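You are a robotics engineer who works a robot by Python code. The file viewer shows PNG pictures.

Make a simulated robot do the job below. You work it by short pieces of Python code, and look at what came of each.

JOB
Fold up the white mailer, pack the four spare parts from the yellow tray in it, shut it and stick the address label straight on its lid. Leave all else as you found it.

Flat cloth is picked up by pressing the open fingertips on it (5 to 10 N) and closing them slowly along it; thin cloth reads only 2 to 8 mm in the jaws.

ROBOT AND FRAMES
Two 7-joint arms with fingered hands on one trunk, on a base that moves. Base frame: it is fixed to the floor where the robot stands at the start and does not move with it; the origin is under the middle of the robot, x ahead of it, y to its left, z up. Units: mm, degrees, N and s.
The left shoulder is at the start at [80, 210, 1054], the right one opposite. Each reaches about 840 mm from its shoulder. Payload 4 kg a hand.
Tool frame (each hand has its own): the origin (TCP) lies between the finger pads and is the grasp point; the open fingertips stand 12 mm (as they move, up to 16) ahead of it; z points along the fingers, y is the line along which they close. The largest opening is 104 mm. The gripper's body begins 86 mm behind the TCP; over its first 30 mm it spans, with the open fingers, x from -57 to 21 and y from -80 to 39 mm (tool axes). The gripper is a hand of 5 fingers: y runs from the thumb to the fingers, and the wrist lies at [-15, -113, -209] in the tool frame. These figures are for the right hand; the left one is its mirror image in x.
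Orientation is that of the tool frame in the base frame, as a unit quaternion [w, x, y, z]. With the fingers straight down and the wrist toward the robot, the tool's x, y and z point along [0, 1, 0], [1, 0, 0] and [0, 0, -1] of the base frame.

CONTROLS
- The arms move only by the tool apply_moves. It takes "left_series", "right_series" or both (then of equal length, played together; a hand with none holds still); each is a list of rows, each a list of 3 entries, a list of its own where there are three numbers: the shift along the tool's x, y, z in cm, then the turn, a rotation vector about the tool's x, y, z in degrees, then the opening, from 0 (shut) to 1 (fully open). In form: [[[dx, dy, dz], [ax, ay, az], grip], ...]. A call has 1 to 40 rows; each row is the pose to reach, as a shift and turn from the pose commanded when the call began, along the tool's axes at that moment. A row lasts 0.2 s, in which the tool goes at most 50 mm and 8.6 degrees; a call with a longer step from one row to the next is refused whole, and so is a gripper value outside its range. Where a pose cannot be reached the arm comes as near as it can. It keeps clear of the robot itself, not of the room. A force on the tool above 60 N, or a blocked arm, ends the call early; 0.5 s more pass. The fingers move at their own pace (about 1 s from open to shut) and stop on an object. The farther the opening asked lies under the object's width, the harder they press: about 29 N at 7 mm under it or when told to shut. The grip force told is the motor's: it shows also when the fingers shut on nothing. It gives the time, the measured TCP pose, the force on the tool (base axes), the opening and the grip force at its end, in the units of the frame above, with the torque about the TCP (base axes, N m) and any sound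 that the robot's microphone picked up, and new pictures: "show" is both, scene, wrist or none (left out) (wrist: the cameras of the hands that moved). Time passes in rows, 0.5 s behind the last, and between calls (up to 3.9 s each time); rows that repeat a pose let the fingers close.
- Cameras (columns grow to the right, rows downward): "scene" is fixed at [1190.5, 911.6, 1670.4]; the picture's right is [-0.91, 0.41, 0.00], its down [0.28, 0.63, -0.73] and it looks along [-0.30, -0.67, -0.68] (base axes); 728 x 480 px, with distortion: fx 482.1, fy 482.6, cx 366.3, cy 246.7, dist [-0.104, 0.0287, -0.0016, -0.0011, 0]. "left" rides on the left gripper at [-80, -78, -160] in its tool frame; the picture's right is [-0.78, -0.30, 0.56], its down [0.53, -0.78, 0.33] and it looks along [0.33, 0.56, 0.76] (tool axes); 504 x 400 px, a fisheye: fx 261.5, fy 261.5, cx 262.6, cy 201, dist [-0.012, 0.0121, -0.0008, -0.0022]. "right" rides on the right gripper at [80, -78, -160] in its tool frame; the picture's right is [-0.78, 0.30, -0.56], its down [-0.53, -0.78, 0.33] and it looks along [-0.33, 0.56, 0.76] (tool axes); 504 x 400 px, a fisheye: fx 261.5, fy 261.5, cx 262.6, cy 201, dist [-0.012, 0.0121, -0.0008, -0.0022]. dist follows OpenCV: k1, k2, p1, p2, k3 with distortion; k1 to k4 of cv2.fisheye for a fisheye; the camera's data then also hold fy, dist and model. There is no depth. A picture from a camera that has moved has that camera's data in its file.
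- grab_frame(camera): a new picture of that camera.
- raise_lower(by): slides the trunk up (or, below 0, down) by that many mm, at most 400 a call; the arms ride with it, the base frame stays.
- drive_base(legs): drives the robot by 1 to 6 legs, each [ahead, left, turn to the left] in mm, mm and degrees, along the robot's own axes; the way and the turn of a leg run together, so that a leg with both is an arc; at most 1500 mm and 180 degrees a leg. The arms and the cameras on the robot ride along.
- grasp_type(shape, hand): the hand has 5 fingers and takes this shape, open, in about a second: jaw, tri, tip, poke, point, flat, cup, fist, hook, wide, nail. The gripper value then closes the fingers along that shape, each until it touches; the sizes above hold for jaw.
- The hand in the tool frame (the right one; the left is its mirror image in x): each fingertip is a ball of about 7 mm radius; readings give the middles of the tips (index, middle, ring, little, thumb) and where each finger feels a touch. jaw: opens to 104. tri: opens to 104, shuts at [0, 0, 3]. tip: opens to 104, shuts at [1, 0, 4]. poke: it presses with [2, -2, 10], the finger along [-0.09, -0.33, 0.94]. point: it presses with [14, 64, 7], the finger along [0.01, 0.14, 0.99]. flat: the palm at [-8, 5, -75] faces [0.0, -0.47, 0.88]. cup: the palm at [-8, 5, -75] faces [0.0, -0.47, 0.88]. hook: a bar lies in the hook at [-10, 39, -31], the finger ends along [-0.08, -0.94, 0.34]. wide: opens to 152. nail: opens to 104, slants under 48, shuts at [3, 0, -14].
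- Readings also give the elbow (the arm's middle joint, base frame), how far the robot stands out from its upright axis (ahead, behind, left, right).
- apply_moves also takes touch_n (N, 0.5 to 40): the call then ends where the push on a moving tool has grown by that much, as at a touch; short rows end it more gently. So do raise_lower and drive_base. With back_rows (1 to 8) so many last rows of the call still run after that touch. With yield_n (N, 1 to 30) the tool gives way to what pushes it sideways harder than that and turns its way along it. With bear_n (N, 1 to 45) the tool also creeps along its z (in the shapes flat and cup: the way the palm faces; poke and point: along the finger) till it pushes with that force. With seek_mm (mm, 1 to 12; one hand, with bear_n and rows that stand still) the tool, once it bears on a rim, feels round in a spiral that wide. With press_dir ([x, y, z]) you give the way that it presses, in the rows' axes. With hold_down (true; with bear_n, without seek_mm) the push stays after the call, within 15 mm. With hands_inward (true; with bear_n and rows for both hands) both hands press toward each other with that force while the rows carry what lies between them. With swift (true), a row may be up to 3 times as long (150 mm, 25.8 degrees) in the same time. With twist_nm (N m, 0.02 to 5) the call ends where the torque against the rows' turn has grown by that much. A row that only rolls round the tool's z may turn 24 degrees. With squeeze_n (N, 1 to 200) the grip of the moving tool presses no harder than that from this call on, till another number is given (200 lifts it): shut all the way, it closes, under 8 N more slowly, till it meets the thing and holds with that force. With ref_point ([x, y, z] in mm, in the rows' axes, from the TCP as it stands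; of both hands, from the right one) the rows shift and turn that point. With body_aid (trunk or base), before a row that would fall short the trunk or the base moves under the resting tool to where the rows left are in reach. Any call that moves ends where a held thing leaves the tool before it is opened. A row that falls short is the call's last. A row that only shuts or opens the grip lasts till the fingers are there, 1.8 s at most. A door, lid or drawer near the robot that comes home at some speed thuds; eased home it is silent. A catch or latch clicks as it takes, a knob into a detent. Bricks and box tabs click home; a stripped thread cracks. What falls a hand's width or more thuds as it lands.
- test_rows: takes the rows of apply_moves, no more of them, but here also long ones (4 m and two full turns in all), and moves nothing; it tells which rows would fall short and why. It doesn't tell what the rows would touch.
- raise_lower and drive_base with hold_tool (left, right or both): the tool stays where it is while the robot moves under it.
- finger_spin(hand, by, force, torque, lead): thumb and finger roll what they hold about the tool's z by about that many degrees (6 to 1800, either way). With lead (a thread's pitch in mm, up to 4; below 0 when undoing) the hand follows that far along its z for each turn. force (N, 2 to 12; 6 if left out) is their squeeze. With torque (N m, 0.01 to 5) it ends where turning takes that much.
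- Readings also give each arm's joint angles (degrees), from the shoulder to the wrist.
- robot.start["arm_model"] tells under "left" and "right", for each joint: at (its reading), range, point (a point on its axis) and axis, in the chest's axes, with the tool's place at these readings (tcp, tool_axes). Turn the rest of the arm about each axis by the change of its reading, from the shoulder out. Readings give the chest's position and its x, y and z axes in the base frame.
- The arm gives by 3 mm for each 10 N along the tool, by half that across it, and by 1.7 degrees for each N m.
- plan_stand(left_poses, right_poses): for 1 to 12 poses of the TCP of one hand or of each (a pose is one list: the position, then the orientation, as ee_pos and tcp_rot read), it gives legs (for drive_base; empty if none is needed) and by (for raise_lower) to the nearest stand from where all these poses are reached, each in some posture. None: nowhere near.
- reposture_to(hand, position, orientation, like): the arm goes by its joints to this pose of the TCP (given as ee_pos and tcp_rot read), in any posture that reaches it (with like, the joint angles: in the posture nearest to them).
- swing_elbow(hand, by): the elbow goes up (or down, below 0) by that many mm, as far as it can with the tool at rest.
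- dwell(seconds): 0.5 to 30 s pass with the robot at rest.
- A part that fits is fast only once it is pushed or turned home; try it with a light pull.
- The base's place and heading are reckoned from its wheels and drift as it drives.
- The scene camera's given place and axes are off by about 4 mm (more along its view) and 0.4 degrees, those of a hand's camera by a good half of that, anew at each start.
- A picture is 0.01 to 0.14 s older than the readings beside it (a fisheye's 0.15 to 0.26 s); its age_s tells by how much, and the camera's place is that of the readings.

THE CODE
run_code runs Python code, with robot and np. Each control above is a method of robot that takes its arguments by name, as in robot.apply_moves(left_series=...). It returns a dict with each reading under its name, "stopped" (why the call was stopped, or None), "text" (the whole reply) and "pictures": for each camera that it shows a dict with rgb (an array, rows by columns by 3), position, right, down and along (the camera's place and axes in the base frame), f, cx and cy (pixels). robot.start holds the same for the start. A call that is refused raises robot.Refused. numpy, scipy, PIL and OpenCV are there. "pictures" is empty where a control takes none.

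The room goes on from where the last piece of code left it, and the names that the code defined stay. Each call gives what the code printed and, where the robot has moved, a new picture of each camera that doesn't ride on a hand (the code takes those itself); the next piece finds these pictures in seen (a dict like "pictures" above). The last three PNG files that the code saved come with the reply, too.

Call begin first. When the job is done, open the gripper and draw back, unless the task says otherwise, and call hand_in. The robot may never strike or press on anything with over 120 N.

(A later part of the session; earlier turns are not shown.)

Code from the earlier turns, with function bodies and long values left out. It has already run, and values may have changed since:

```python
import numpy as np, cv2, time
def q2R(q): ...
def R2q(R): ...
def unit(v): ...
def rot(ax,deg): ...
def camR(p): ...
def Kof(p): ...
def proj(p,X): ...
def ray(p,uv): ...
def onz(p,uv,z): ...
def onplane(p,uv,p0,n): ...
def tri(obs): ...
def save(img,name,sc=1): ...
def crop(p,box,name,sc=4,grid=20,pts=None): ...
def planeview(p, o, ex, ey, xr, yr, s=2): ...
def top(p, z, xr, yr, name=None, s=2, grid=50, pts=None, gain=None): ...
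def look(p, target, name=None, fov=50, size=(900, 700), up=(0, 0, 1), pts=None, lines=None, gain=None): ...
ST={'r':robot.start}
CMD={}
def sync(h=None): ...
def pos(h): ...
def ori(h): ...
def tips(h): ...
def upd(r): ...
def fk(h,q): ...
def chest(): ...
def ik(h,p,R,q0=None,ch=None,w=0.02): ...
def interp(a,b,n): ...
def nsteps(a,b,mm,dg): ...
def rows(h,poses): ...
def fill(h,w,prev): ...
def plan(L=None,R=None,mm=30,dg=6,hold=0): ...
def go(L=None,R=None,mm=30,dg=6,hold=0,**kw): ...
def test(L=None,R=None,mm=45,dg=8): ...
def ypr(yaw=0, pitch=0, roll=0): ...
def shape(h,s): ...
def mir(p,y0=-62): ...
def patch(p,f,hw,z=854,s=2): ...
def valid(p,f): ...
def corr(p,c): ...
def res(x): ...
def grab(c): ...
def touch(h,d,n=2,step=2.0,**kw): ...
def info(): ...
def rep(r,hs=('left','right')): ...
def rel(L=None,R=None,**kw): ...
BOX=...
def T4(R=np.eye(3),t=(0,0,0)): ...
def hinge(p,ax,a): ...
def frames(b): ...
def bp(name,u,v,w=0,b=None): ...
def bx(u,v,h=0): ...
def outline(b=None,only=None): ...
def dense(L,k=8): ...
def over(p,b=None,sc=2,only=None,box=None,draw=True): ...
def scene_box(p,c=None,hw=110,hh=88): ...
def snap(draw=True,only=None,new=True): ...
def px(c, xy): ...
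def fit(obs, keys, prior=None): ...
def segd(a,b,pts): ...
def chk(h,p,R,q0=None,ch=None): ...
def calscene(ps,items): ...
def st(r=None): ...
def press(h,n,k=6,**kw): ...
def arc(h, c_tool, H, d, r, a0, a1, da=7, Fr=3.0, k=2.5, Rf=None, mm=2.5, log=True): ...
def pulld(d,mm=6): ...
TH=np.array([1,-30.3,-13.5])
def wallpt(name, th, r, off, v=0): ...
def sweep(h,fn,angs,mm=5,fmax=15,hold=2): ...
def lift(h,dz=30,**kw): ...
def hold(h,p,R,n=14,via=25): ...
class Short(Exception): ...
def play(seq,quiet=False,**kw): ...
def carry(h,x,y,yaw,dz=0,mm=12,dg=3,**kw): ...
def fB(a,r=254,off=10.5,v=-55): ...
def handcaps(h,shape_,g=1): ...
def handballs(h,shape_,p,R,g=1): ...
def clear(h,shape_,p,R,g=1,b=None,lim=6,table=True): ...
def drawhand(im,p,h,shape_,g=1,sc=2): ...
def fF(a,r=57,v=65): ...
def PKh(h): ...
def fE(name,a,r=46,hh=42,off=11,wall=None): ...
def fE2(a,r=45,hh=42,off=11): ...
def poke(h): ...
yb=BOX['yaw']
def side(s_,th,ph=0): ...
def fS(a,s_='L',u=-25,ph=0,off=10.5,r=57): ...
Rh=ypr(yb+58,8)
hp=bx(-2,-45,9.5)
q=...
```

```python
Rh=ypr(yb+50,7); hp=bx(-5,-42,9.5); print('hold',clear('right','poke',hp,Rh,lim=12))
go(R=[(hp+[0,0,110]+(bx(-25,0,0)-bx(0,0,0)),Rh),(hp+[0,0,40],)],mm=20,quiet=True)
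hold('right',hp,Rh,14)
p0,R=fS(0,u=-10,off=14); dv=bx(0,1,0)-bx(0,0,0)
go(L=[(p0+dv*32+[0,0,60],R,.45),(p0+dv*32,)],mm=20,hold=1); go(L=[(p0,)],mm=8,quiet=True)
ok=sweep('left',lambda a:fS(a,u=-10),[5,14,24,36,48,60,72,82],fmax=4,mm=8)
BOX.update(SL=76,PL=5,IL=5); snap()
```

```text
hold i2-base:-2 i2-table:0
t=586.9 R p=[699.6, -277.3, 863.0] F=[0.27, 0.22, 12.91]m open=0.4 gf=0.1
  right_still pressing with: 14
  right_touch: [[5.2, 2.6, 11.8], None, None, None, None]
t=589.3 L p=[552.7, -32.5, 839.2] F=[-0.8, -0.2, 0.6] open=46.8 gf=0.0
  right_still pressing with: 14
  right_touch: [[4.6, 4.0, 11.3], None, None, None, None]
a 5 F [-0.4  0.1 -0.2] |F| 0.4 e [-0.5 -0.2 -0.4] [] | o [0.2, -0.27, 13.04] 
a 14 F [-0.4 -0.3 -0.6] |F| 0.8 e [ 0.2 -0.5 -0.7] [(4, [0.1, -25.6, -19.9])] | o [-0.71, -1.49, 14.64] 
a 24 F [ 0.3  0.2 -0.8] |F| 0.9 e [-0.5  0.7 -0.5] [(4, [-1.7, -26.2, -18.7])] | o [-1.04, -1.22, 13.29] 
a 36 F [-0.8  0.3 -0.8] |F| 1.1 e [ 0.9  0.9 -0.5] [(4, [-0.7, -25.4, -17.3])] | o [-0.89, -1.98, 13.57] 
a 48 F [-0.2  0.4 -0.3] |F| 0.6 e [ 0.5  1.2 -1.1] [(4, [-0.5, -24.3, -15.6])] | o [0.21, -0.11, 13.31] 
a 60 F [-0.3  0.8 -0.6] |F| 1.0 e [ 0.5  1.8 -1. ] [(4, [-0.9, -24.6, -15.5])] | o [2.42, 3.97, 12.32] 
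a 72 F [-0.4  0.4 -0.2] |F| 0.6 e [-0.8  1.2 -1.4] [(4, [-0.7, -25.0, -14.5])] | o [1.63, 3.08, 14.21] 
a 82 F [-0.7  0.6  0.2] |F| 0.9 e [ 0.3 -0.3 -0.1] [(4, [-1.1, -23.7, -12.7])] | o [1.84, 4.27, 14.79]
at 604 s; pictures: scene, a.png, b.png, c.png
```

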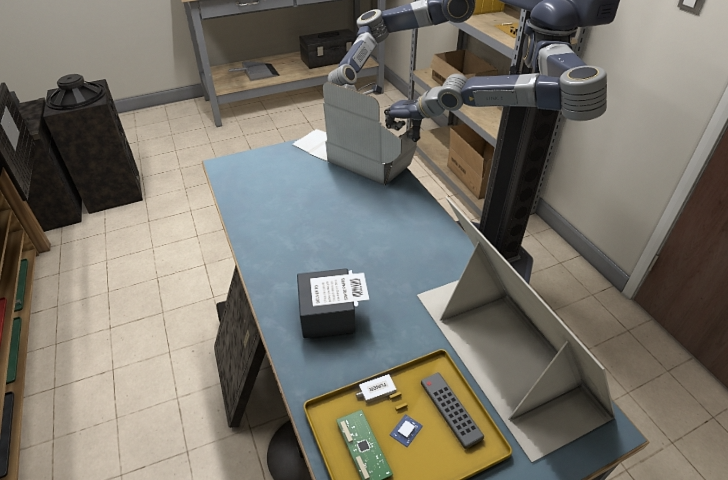

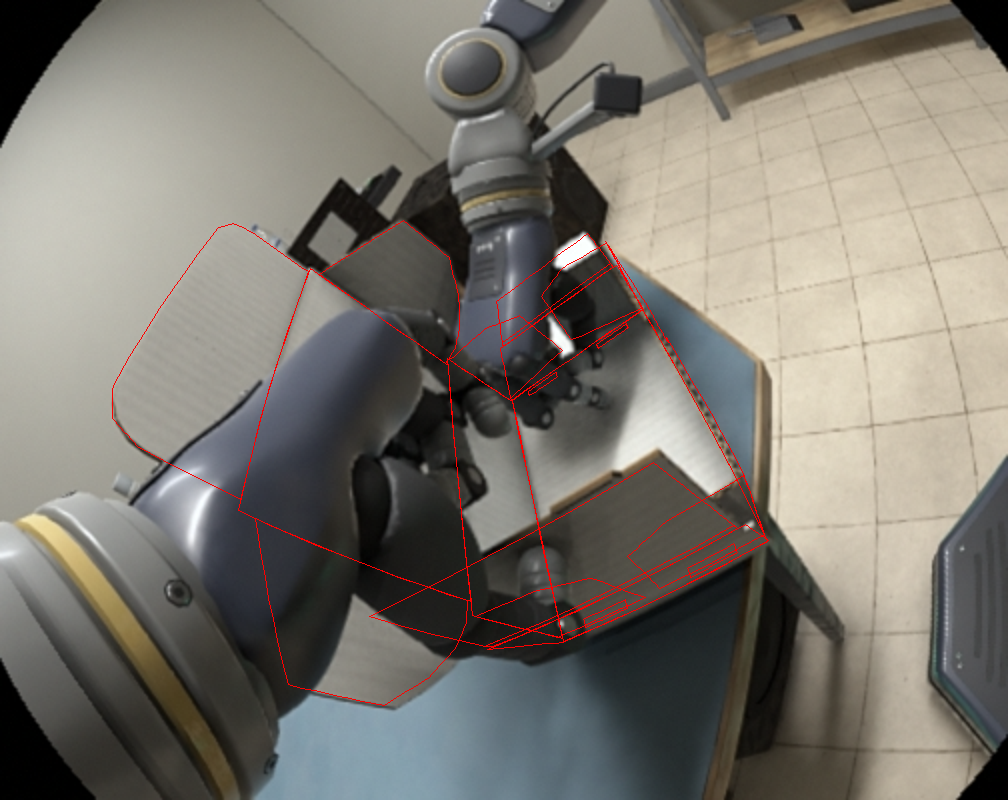

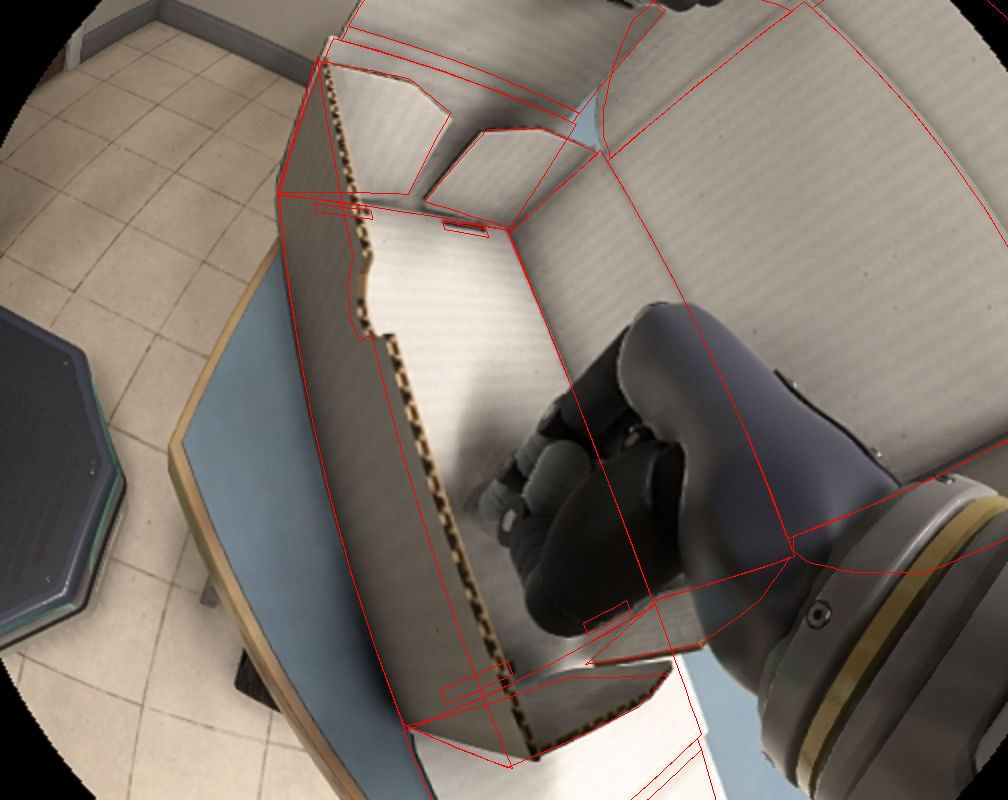

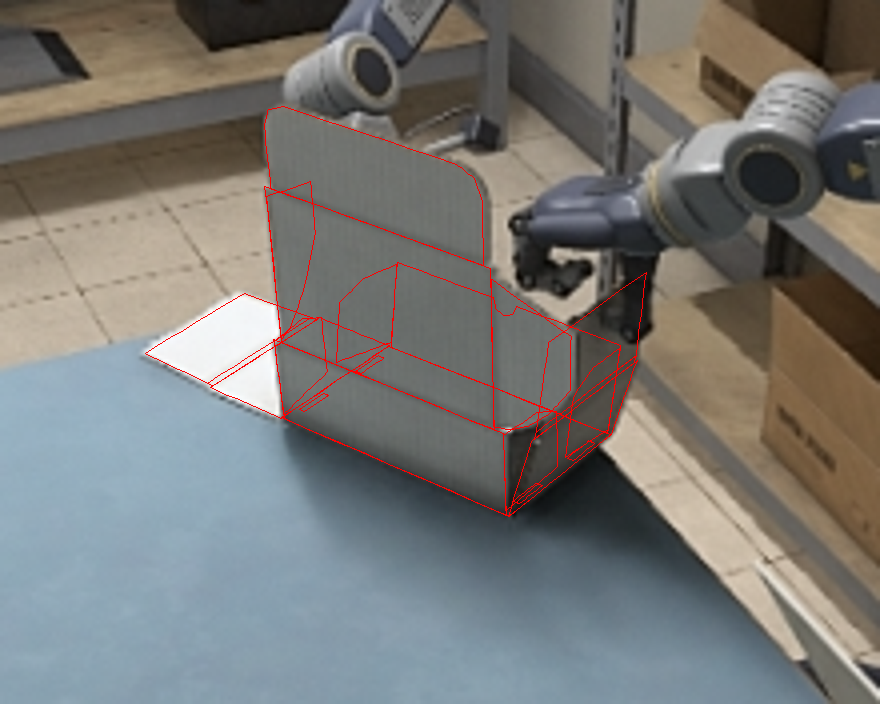

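```python
BOX.update(F=85)
ok=sweep('left',lambda a:fS(90,u=-10,ph=a),[0,14,28,42,55,65],fmax=5,mm=6)
BOX.update(SL=90,PL=31,IL=31); snap()
```

```text
a 0 F [-0.3  0.8  0.3] |F| 0.9 e [ 0.9  0.2 -1.2] [(4, [2.4, -25.7, -6.7])] | o [1.75, 2.81, 14.39] 
a 14 F [-0.2  0.5  0. ] |F| 0.5 e [-1.1 -0.3 -0.7] [(4, [1.8, -26.5, -6.3])] | o [1.56, 3.46, 14.2] 
a 28 F [-0.8  0.9  0.2] |F| 1.2 e [0.3 1.5 0.1] [(4, [1.6, -26.1, -5.9])] | o [1.68, 2.8, 14.2] 
a 42 F [-0.8  1.7  0.8] |F| 2.1 e [-0.5 -0.1 -0.6] [(4, [3.0, -26.9, -5.5])] | o [1.55, 3.19, 14.01] 
a 55 F [-0.9  1.3  0.9] |F| 1.8 e [ 0.4  0.1 -1.5] [(4, [2.1, -27.4, -5.4])] | o [1.8, 3.1, 13.96] 
a 65 F [-0.4  1.2  1.1] |F| 1.7 e [-1.5  0.8 -0.3] [(4, [1.5, -24.6, -6.4])] | o [1.29, 2.83, 14.09]
at 611 s; pictures: scene, a.png, b.png, c.png
```

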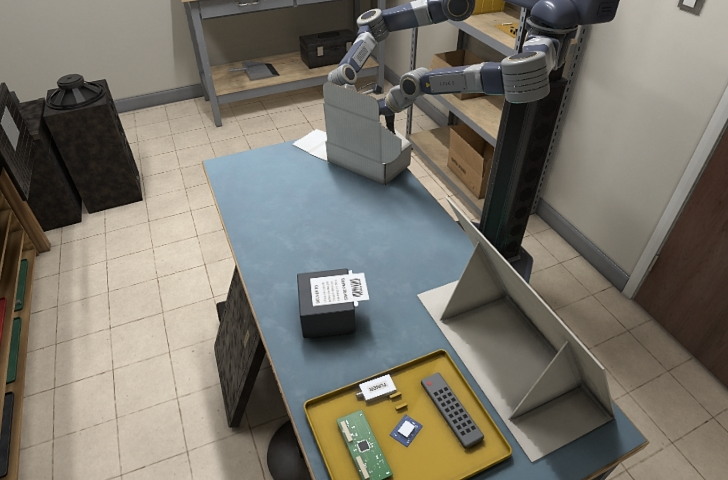

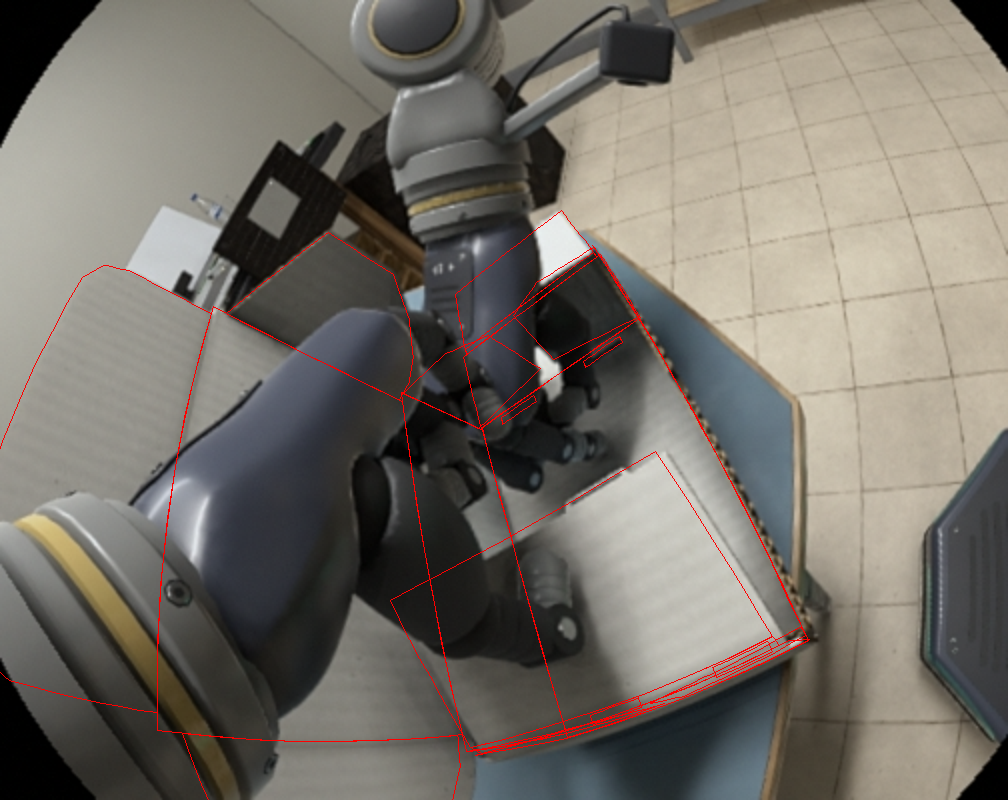

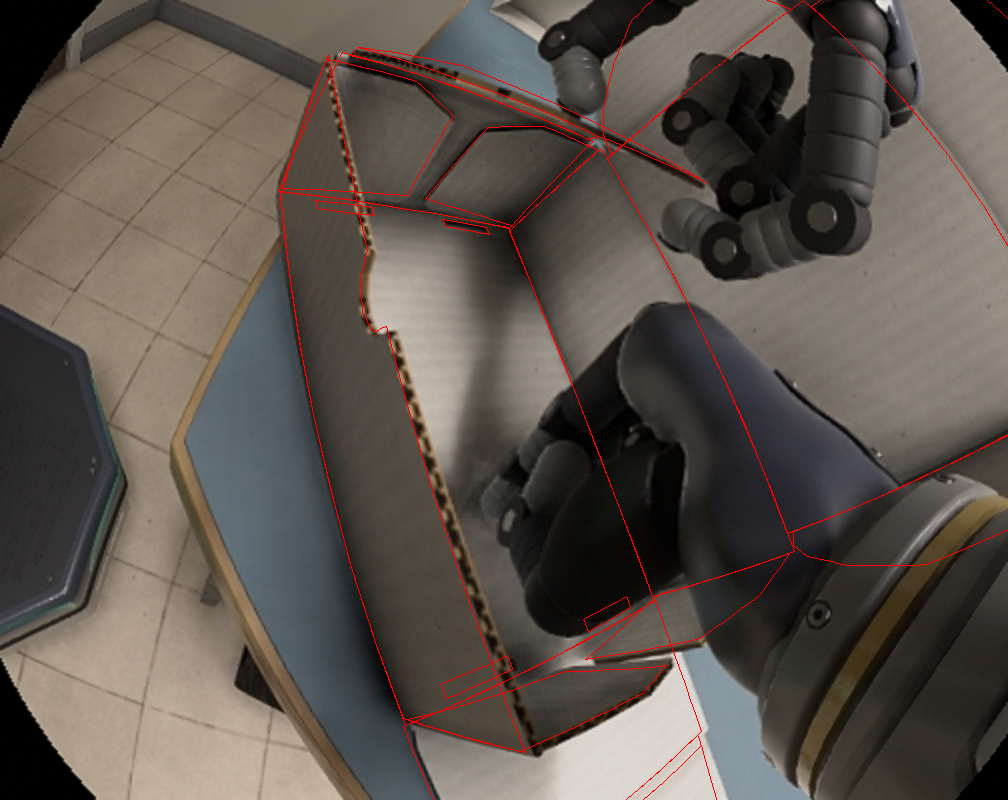

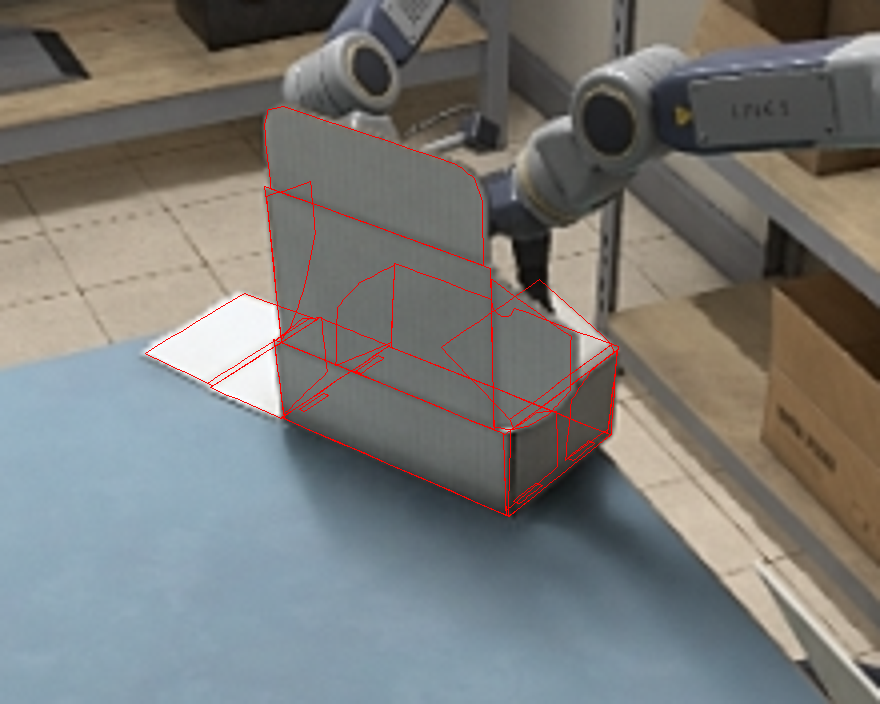

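```python
go(L=[fS(90,u=-10,ph=45),fS(88,u=-10,ph=25),fS(75,u=-10,ph=20),fS(62,u=-10,ph=15),fS(50,u=-10,ph=10)],mm=10,hold=1)
go(L=[(CMD['left'][0]+dv*12+[0,0,5],),(CMD['left'][0]+dv*25+[0,0,45],)],mm=12,hold=1,quiet=True)
BOX.update(SL=56,PL=9,IL=9); snap(); info()
```

```text
t=615.7 L p=[592.8, -103.1, 953.9] F=[-0.5, 1.3, 0.3] open=47.1 gf=0.0
  left_touch: [None, None, [30.6, -6.8, -34.9], None, None]
  right_still pressing with: 14
  right_touch: [[5.4, -5.3, 7.9], None, None, None, None]
left elbow [276.7, 268.3, 1193.8] q [84.8, 82.4, -101.8, 119.2, 112.5, -36.7, -44.3] tips [[592.6, -103.4, 1021.8], [563.5, -51.5, 1002.0]]
right elbow [488.7, -634.2, 1116.5] q [35.7, 67.7, -98.7, 74.6, 106.9, -44.1, -55.8] tips [[694.2, -281.4, 861.0], [692.1, -283.9, 901.3]]
at 618 s; pictures: scene, a.png, b.png, c.png
```

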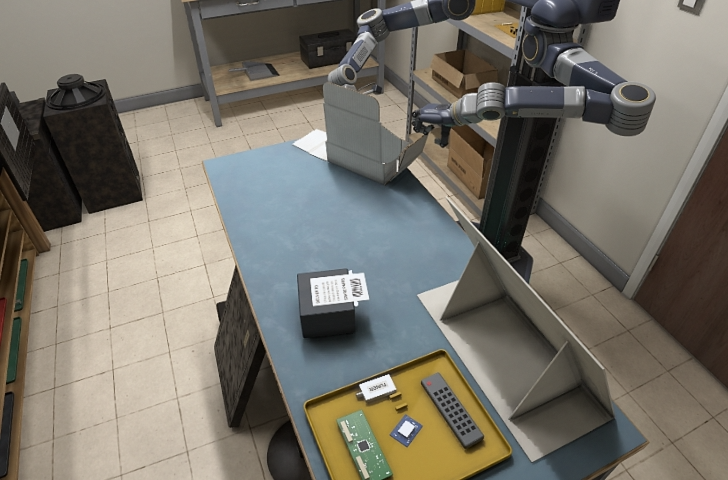

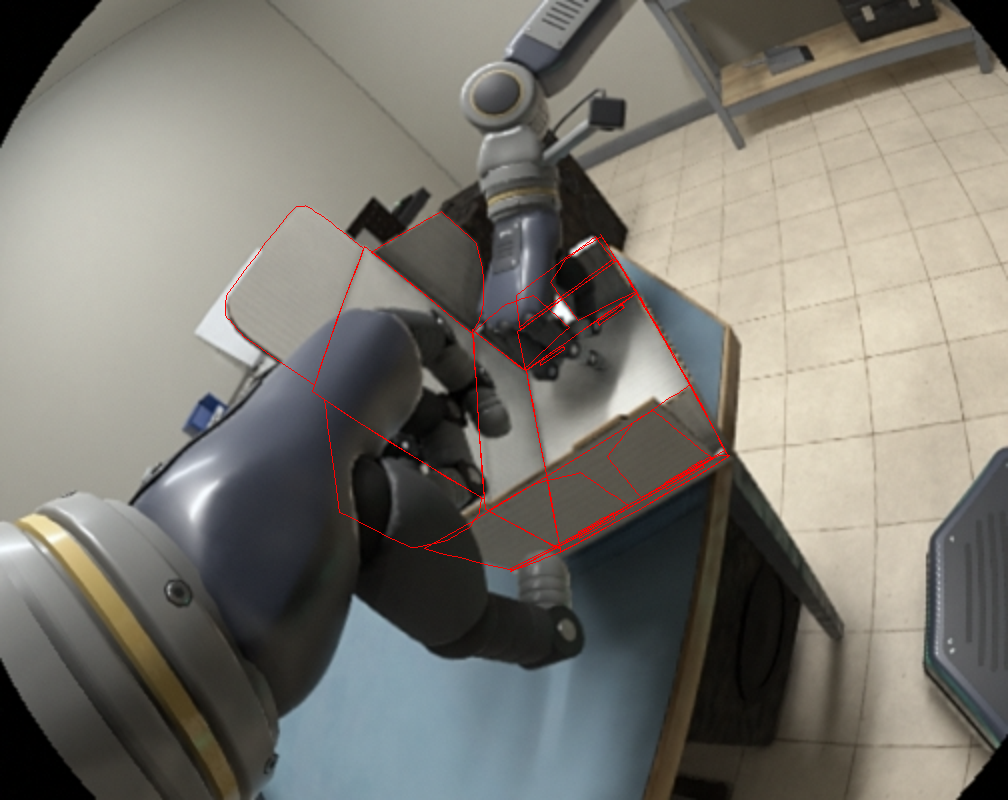

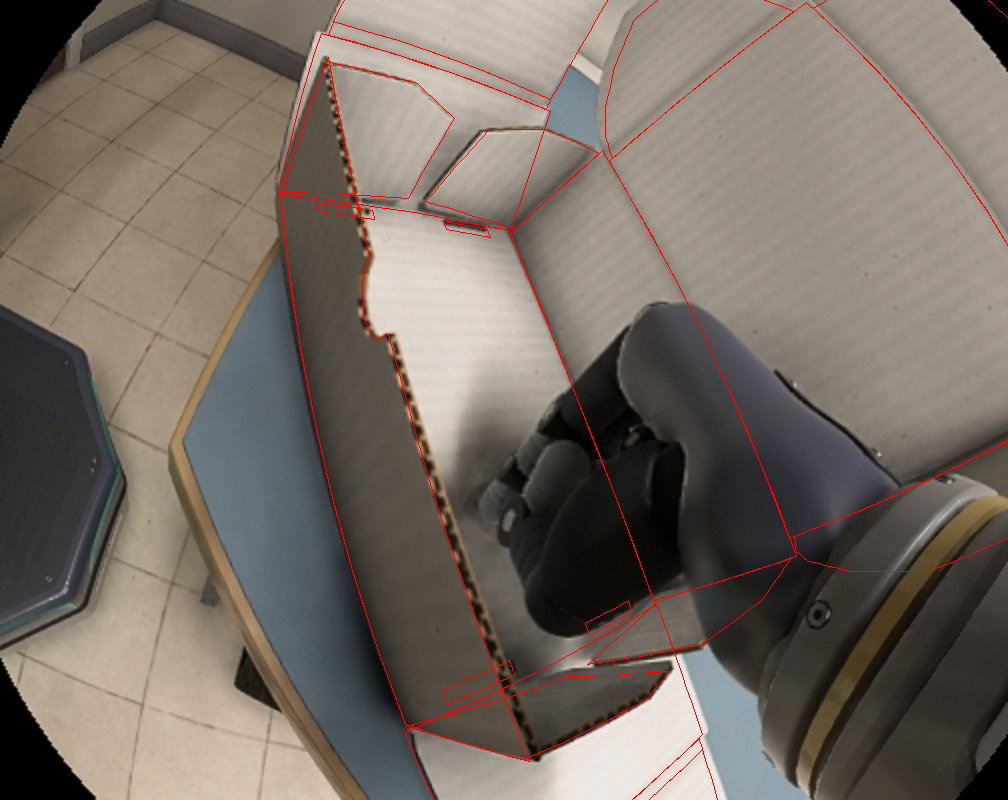

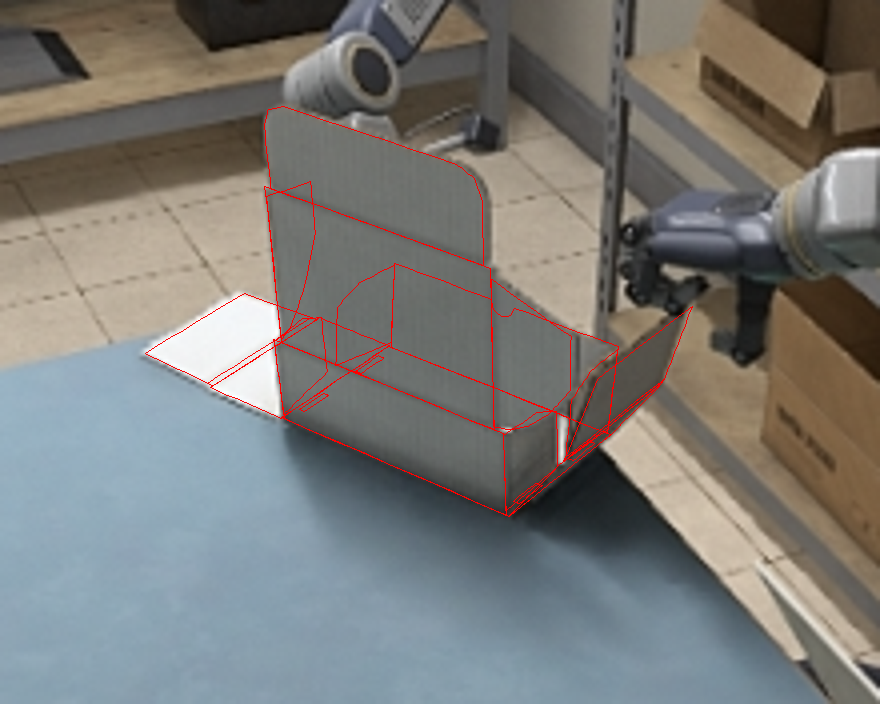

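```python
go(L=[(CMD['left'][0]+dv*40+[0,0,40],None,1)],hold=2,quiet=True); shape('left','jaw')
def fJ(th,ph,s_='L',u=-14,off=10):
    sv=1 if s_=='L' else -1; b=side(s_,th,ph)
    def two(ph):
        b=side(s_,90,ph); r=np.interp(ph,[0,90,135,180],[52,54,48,42])
        A=bp('I'+s_,u,sv*(187.5+r),-off,b); T=bp('S'+s_,u,sv*(107.5+np.interp(ph,[70,90,135,165],[58,52,44,34])),-10.5,b); return A,T
    A,T=two(max(ph,72)); d=A-T; gap=np.linalg.norm(d); pt=np.degrees(np.arcsin(d[2]/gap))
    if ph<72:
        pt=np.interp(th+ph,[70,162],[48,pt]); A=bp('I'+s_,u,sv*(187.5+np.interp(ph,[0,90],[52,54])),-off,b)
    R=ypr(BOX['yaw']-sv*90,pt); g=(gap-15)/104
    return (A-R@np.array([0,gap/2,3]),R,g)
q=None
for th,ph in[(48,12),(56,18),(75,20),(90,25),(90,50),(90,72),(90,90),(90,110),(90,130),(90,150),(90,165),(90,180)]:
    p,R,g=fJ(th,ph); print(th,ph,p,'pitch %.0f g %.2f'%(np.degrees(np.arcsin(R[2,1])),g),clear('left','jaw',p,R,g,b=side('L',th,ph),lim=5))
    if ph in(12,72,180): q=chk('left',p,R,q0=q)
    B1=handballs('left','jaw',p,R,g); B2=handballs('right','poke',pos('right'),ori('right'))
    D=np.linalg.norm(np.array([b[1] for b in B1])[:,None]-np.array([b[1] for b in B2])[None],axis=2)-np.array([b[2] for b in B1])[:,None]-np.array([b[2] for b in B2])[None]; print('   hands gap %.0f'%D.min())
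```

```text
48 12 [558.7 -52.2 925.8] pitch 48 g 0.61 m1-IL:-1 i1-IL:-1 m2-IL:-1 i2-IL:-0 r1-IL:0 r2-IL:1
left q [ 107.   57. -120.   98.  149.  -54. -111.] err 0.0 0.0 elbow [ 175.  209. 1070.] wrist [458. 157. 981.] board gap 182
   hands gap 199
56 18 [568.3 -69.3 940.3] pitch 48 g 0.61 m2-IL:0 i2-IL:0 r2-IL:2 m1-IL:2 i1-IL:3 r1-IL:5
   hands gap 180
75 20 [ 588.9 -105.7  957.7] pitch 45 g 0.61 m2-IL:-0 i2-IL:0 r2-IL:3
   hands gap 141
90 25 [ 607.9 -139.2  960. ] pitch 43 g 0.61 m2-IL:-1 i2-IL:-0 r2-IL:3
   hands gap 103
90 50 [ 618.4 -157.7  951.1] pitch 40 g 0.61 m2-IL:-1 i2-IL:-0 r2-IL:3
   hands gap 79
90 72 [ 625.1 -169.7  936.2] pitch 37 g 0.61 m2-IL:-1 i2-IL:-0 t2-SL:0 t2-FL:1 r2-IL:3
left q [  73.   66. -117.  106.  150.  -16.  -96.] err 0.0 0.0 elbow [ 332.  239. 1110.] wrist [ 531.   27. 1034.] board gap 246
   hands gap 61
90 90 [ 627.  -173.1  925.4] pitch 28 g 0.61 m2-IL:-1 i2-IL:-0 t2-SL:-0 t2-FL:0 r2-IL:3
   hands gap 53
90 110 [ 626.9 -172.8  914.3] pitch 17 g 0.53 m2-IL:-1 i2-IL:-1 t2-SL:-0 t2-FL:0 r2-IL:2
   hands gap 52
90 130 [ 625.3 -170.   904.4] pitch 7 g 0.44 m2-IL:-1 i2-IL:-1 t2-SL:-0 t2-FL:0 r2-IL:2 t1-SL:5
   hands gap 52
90 150 [ 622.6 -165.2  895.4] pitch 2 g 0.32 m2-IL:-1 i2-IL:-0 t2-SL:-0 t2-FL:0 r2-IL:1 t1-SL:4 t1-FL:4
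   hands gap 59
90 165 [ 620.  -160.7  889.9] pitch 1 g 0.22 m2-IL:-1 i2-IL:-0 t2-SL:-0 t2-FL:0 r2-IL:0 l2-IL:4 t1-SL:4 t1-FL:5
   hands gap 67
90 180 [ 617.5 -156.2  888.4] pitch -5 g 0.12 m2-IL:-0 t2-SL:-0 i2-IL:-0 r2-IL:-0 t2-FL:0 l2-IL:1 t1-SL:3 t1-FL:3
left q [  44.   87. -114.  104.   80.  -36.    3.] err 0.0 0.0 elbow [ 472.  189. 1217.] wrist [ 584.  -67. 1107.] board gap 257
   hands gap 69
at 620 s; pictures: scene
```

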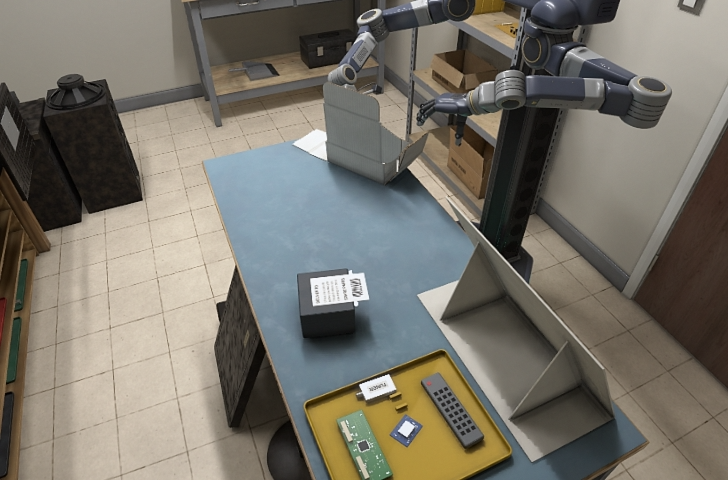

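```python
p,R,g=fJ(44,12)
path=[(56,18),(66,19),(76,20),(86,22),(90,32),(90,46),(90,60),(90,72),(90,84),(90,96)]
r=test(L=[(p+[0,0,60]+dv*10,R,g),(p,)]+[fJ(*a) for a in path]+[fJ(90,130),fJ(90,180)])
if r['text'].startswith('every'):
    go(L=[(p+[0,0,60]+dv*10,R,g),(p,)],mm=20,hold=1,squeeze_n=30)
    ok=sweep('left',lambda a:fJ(*a),path,fmax=7,mm=6)
    BOX.update(SL=90,PL=46,IL=46); snap(); info()
```

```text
left hand would fall short: row 20, 21 (row 20: the arm would meet the robot's body; short by 10.0 mm and 6.0 degrees; another posture of the arm reaches the last pose; with body_aid the robot looks for a place from which the rows are in reach)
left fingertips at the last pose, as now bent (base frame): [[642.0, -210.0, 880.0], [655.0, -199.0, 879.0], [668.0, -187.0, 882.0], [679.0, -176.0, 898.0], [589.0, -104.0, 892.0]]
at 620 s; pictures: scene
```

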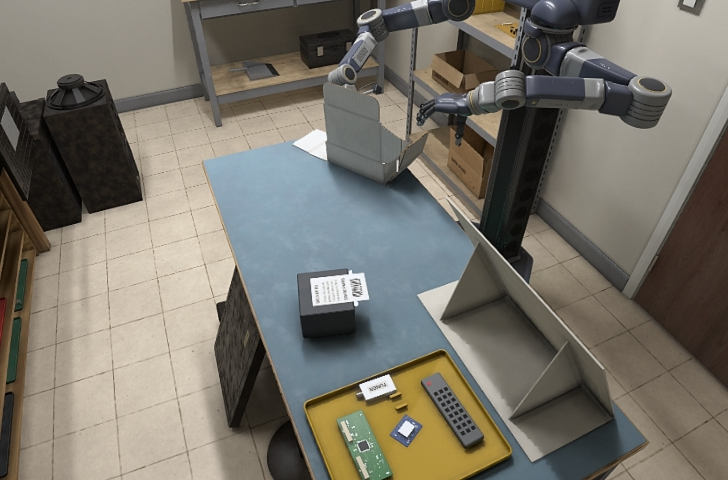

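```python
info()
go(L=[(p+[0,0,60]+dv*10,R,g)],mm=20,hold=1,squeeze_n=30); info()
full=[(p,)]+[fJ(*a) for a in path]+[fJ(90,x) for x in(110,130,150,165,180)]
r=test(L=full)
if not r['text'].startswith('every'):
    r=upd(robot.swing_elbow(hand='left',by=-90)); info(); r=test(L=full)
```

```text
left elbow [226.8, 266.9, 1200.1] q [93.5, 85.1, -92.7, 120.7, 122.2, -47.1, -48.7] tips [[582.8, -98.1, 1053.7], [533.0, 3.5, 1018.3]]
right elbow [486.3, -632.5, 1117.3] q [35.8, 68.2, -98.6, 75.0, 107.0, -44.3, -55.4] tips [[693.8, -282.0, 860.6], [692.0, -284.5, 901.4]]
t=621.4 L p=[551.5, -36.4, 979.1] F=[-0.9, 0.3, 0.7] open=60.9 gf=0.0
  right_still pressing with: 14
  right_touch: [[5.8, -5.7, 7.5], None, None, None, None]
left elbow [167.7, 236.5, 1126.9] q [106.6, 69.3, -119.2, 105.2, 160.9, -52.0, -112.5] tips [[560.4, -64.0, 1004.8], [540.5, -17.6, 951.3]]
right elbow [486.3, -632.5, 1117.3] q [35.8, 68.2, -98.6, 74.9, 107.0, -44.4, -55.4] tips [[693.9, -282.4, 861.2], [692.1, -284.9, 902.0]]
left hand would fall short: row 16, 17, 18 (row 16: the arm would meet the robot's body; short by 9.0 mm and 5.0 degrees; another posture of the arm reaches the last pose; with body_aid the robot looks for a place from which the rows are in reach)
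left fingertips at the last pose, as now bent (base frame): [[631.0, -192.0, 881.0], [646.0, -183.0, 881.0], [660.0, -177.0, 885.0], [676.0, -171.0, 896.0], [600.0, -126.0, 889.0]]
left elbow [167.7, 236.5, 1126.9] q [106.6, 69.4, -119.2, 105.2, 160.8, -51.9, -112.4] tips [[560.6, -64.5, 1005.4], [539.6, -15.6, 947.7]]
right elbow [486.3, -632.5, 1117.3] q [35.8, 68.2, -98.6, 74.9, 107.0, -44.4, -55.4] tips [[694.0, -282.1, 861.2], [692.2, -284.6, 902.0]]
left hand would fall short: row 16, 17, 18 (row 16: the arm would meet the robot's body; short by 9.0 mm and 5.0 degrees; another posture of the arm reaches the last pose; with body_aid the robot looks for a place from which the rows are in reach)
left fingertips at the last pose, as now bent (base frame): [[631.0, -193.0, 881.0], [646.0, -183.0, 881.0], [660.0, -177.0, 885.0], [676.0, -171.0, 896.0], [599.0, -122.0, 889.0]]
at 622 s; pictures: scene
```

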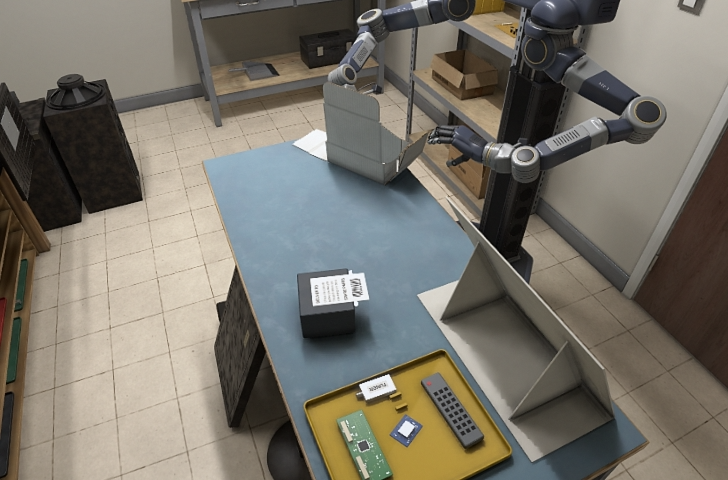

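```python
go(L=[(p,)],mm=15,hold=1,quiet=True)
ok=sweep('left',lambda a:fJ(*a),path[:8],fmax=7,mm=6)
info()
r=upd(robot.swing_elbow(hand='left',by=-110)); info()
r=test(L=[fJ(90,x) for x in(84,96,110,130,150,165,180)])
BOX.update(SL=90,PL=35,IL=35); snap()
```

```text
a (56, 18) F [ 0.  -0.2  0.3] |F| 0.3 e [ 0.9  0.  -0.2] [] | o [1.2, 2.8, 14.05] 
a (66, 19) F [-0.  -0.1  0.3] |F| 0.3 e [ 0.7  0.2 -0.1] [] | o [1.71, 3.24, 13.77] 
a (76, 20) F [-0.  -0.5  0.1] |F| 0.5 e [-0.1 -0.3 -0.1] [] | o [1.58, 2.68, 14.0] 
a (86, 22) F [-0.2  0.6 -0.1] |F| 0.6 e [-0.5  0.1  0.1] [(0, [-10.1, 41.9, 12.1])] | o [1.58, 2.95, 14.32] 
a (90, 32) F [ 0.1  0.3 -0.4] |F| 0.5 e [-1.   0.3 -1.6] [(0, [-10.6, 41.1, 12.3])] | o [1.73, 2.55, 13.77] 
a (90, 46) F [-0.2  0.4  0.4] |F| 0.6 e [-1.3  1.6  0. ] [(1, [9.3, 38.0, 12.3])] | o [1.51, 2.97, 13.89] 
a (90, 60) F [-0.2  1.2  1.2] |F| 1.7 e [-0.9  1.1  0.9] [(1, [10.6, 38.8, 13.3])] | o [1.47, 2.84, 13.73] 
a (90, 72) F [-0.4  1.   1.1] |F| 1.6 e [0.1 0.4 0.4] [(1, [10.5, 37.8, 12.4])] | o [1.8, 3.22, 13.7] 
left elbow [320.3, 233.5, 1094.7] q [75.5, 62.2, -115.5, 106.1, 137.1, -18.5, -86.8] tips [[636.7, -201.1, 956.6], [610.4, -144.1, 910.2]]
right elbow [485.6, -631.1, 1115.0] q [35.8, 68.2, -98.6, 75.0, 107.0, -44.3, -55.4] tips [[694.1, -282.5, 861.1], [691.4, -283.7, 902.0]]
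left elbow [259.2, 151.2, 987.3] q [86.9, 36.4, -102.3, 106.3, 95.3, -43.2, -63.1] tips [[636.8, -202.1, 955.9], [610.5, -145.1, 909.5]]
right elbow [485.0, -632.2, 1117.0] q [35.8, 68.2, -98.6, 75.0, 107.0, -44.3, -55.3] tips [[694.1, -282.5, 861.1], [691.4, -283.7, 902.0]]
every row is in reach
left fingertips at the last pose, as now bent (base frame): [[631.0, -192.0, 881.0], [647.0, -185.0, 881.0], [660.0, -176.0, 885.0], [676.0, -171.0, 897.0], [598.0, -122.0, 889.0]]
at 636 s; pictures: scene, a.png, b.png, c.png
```

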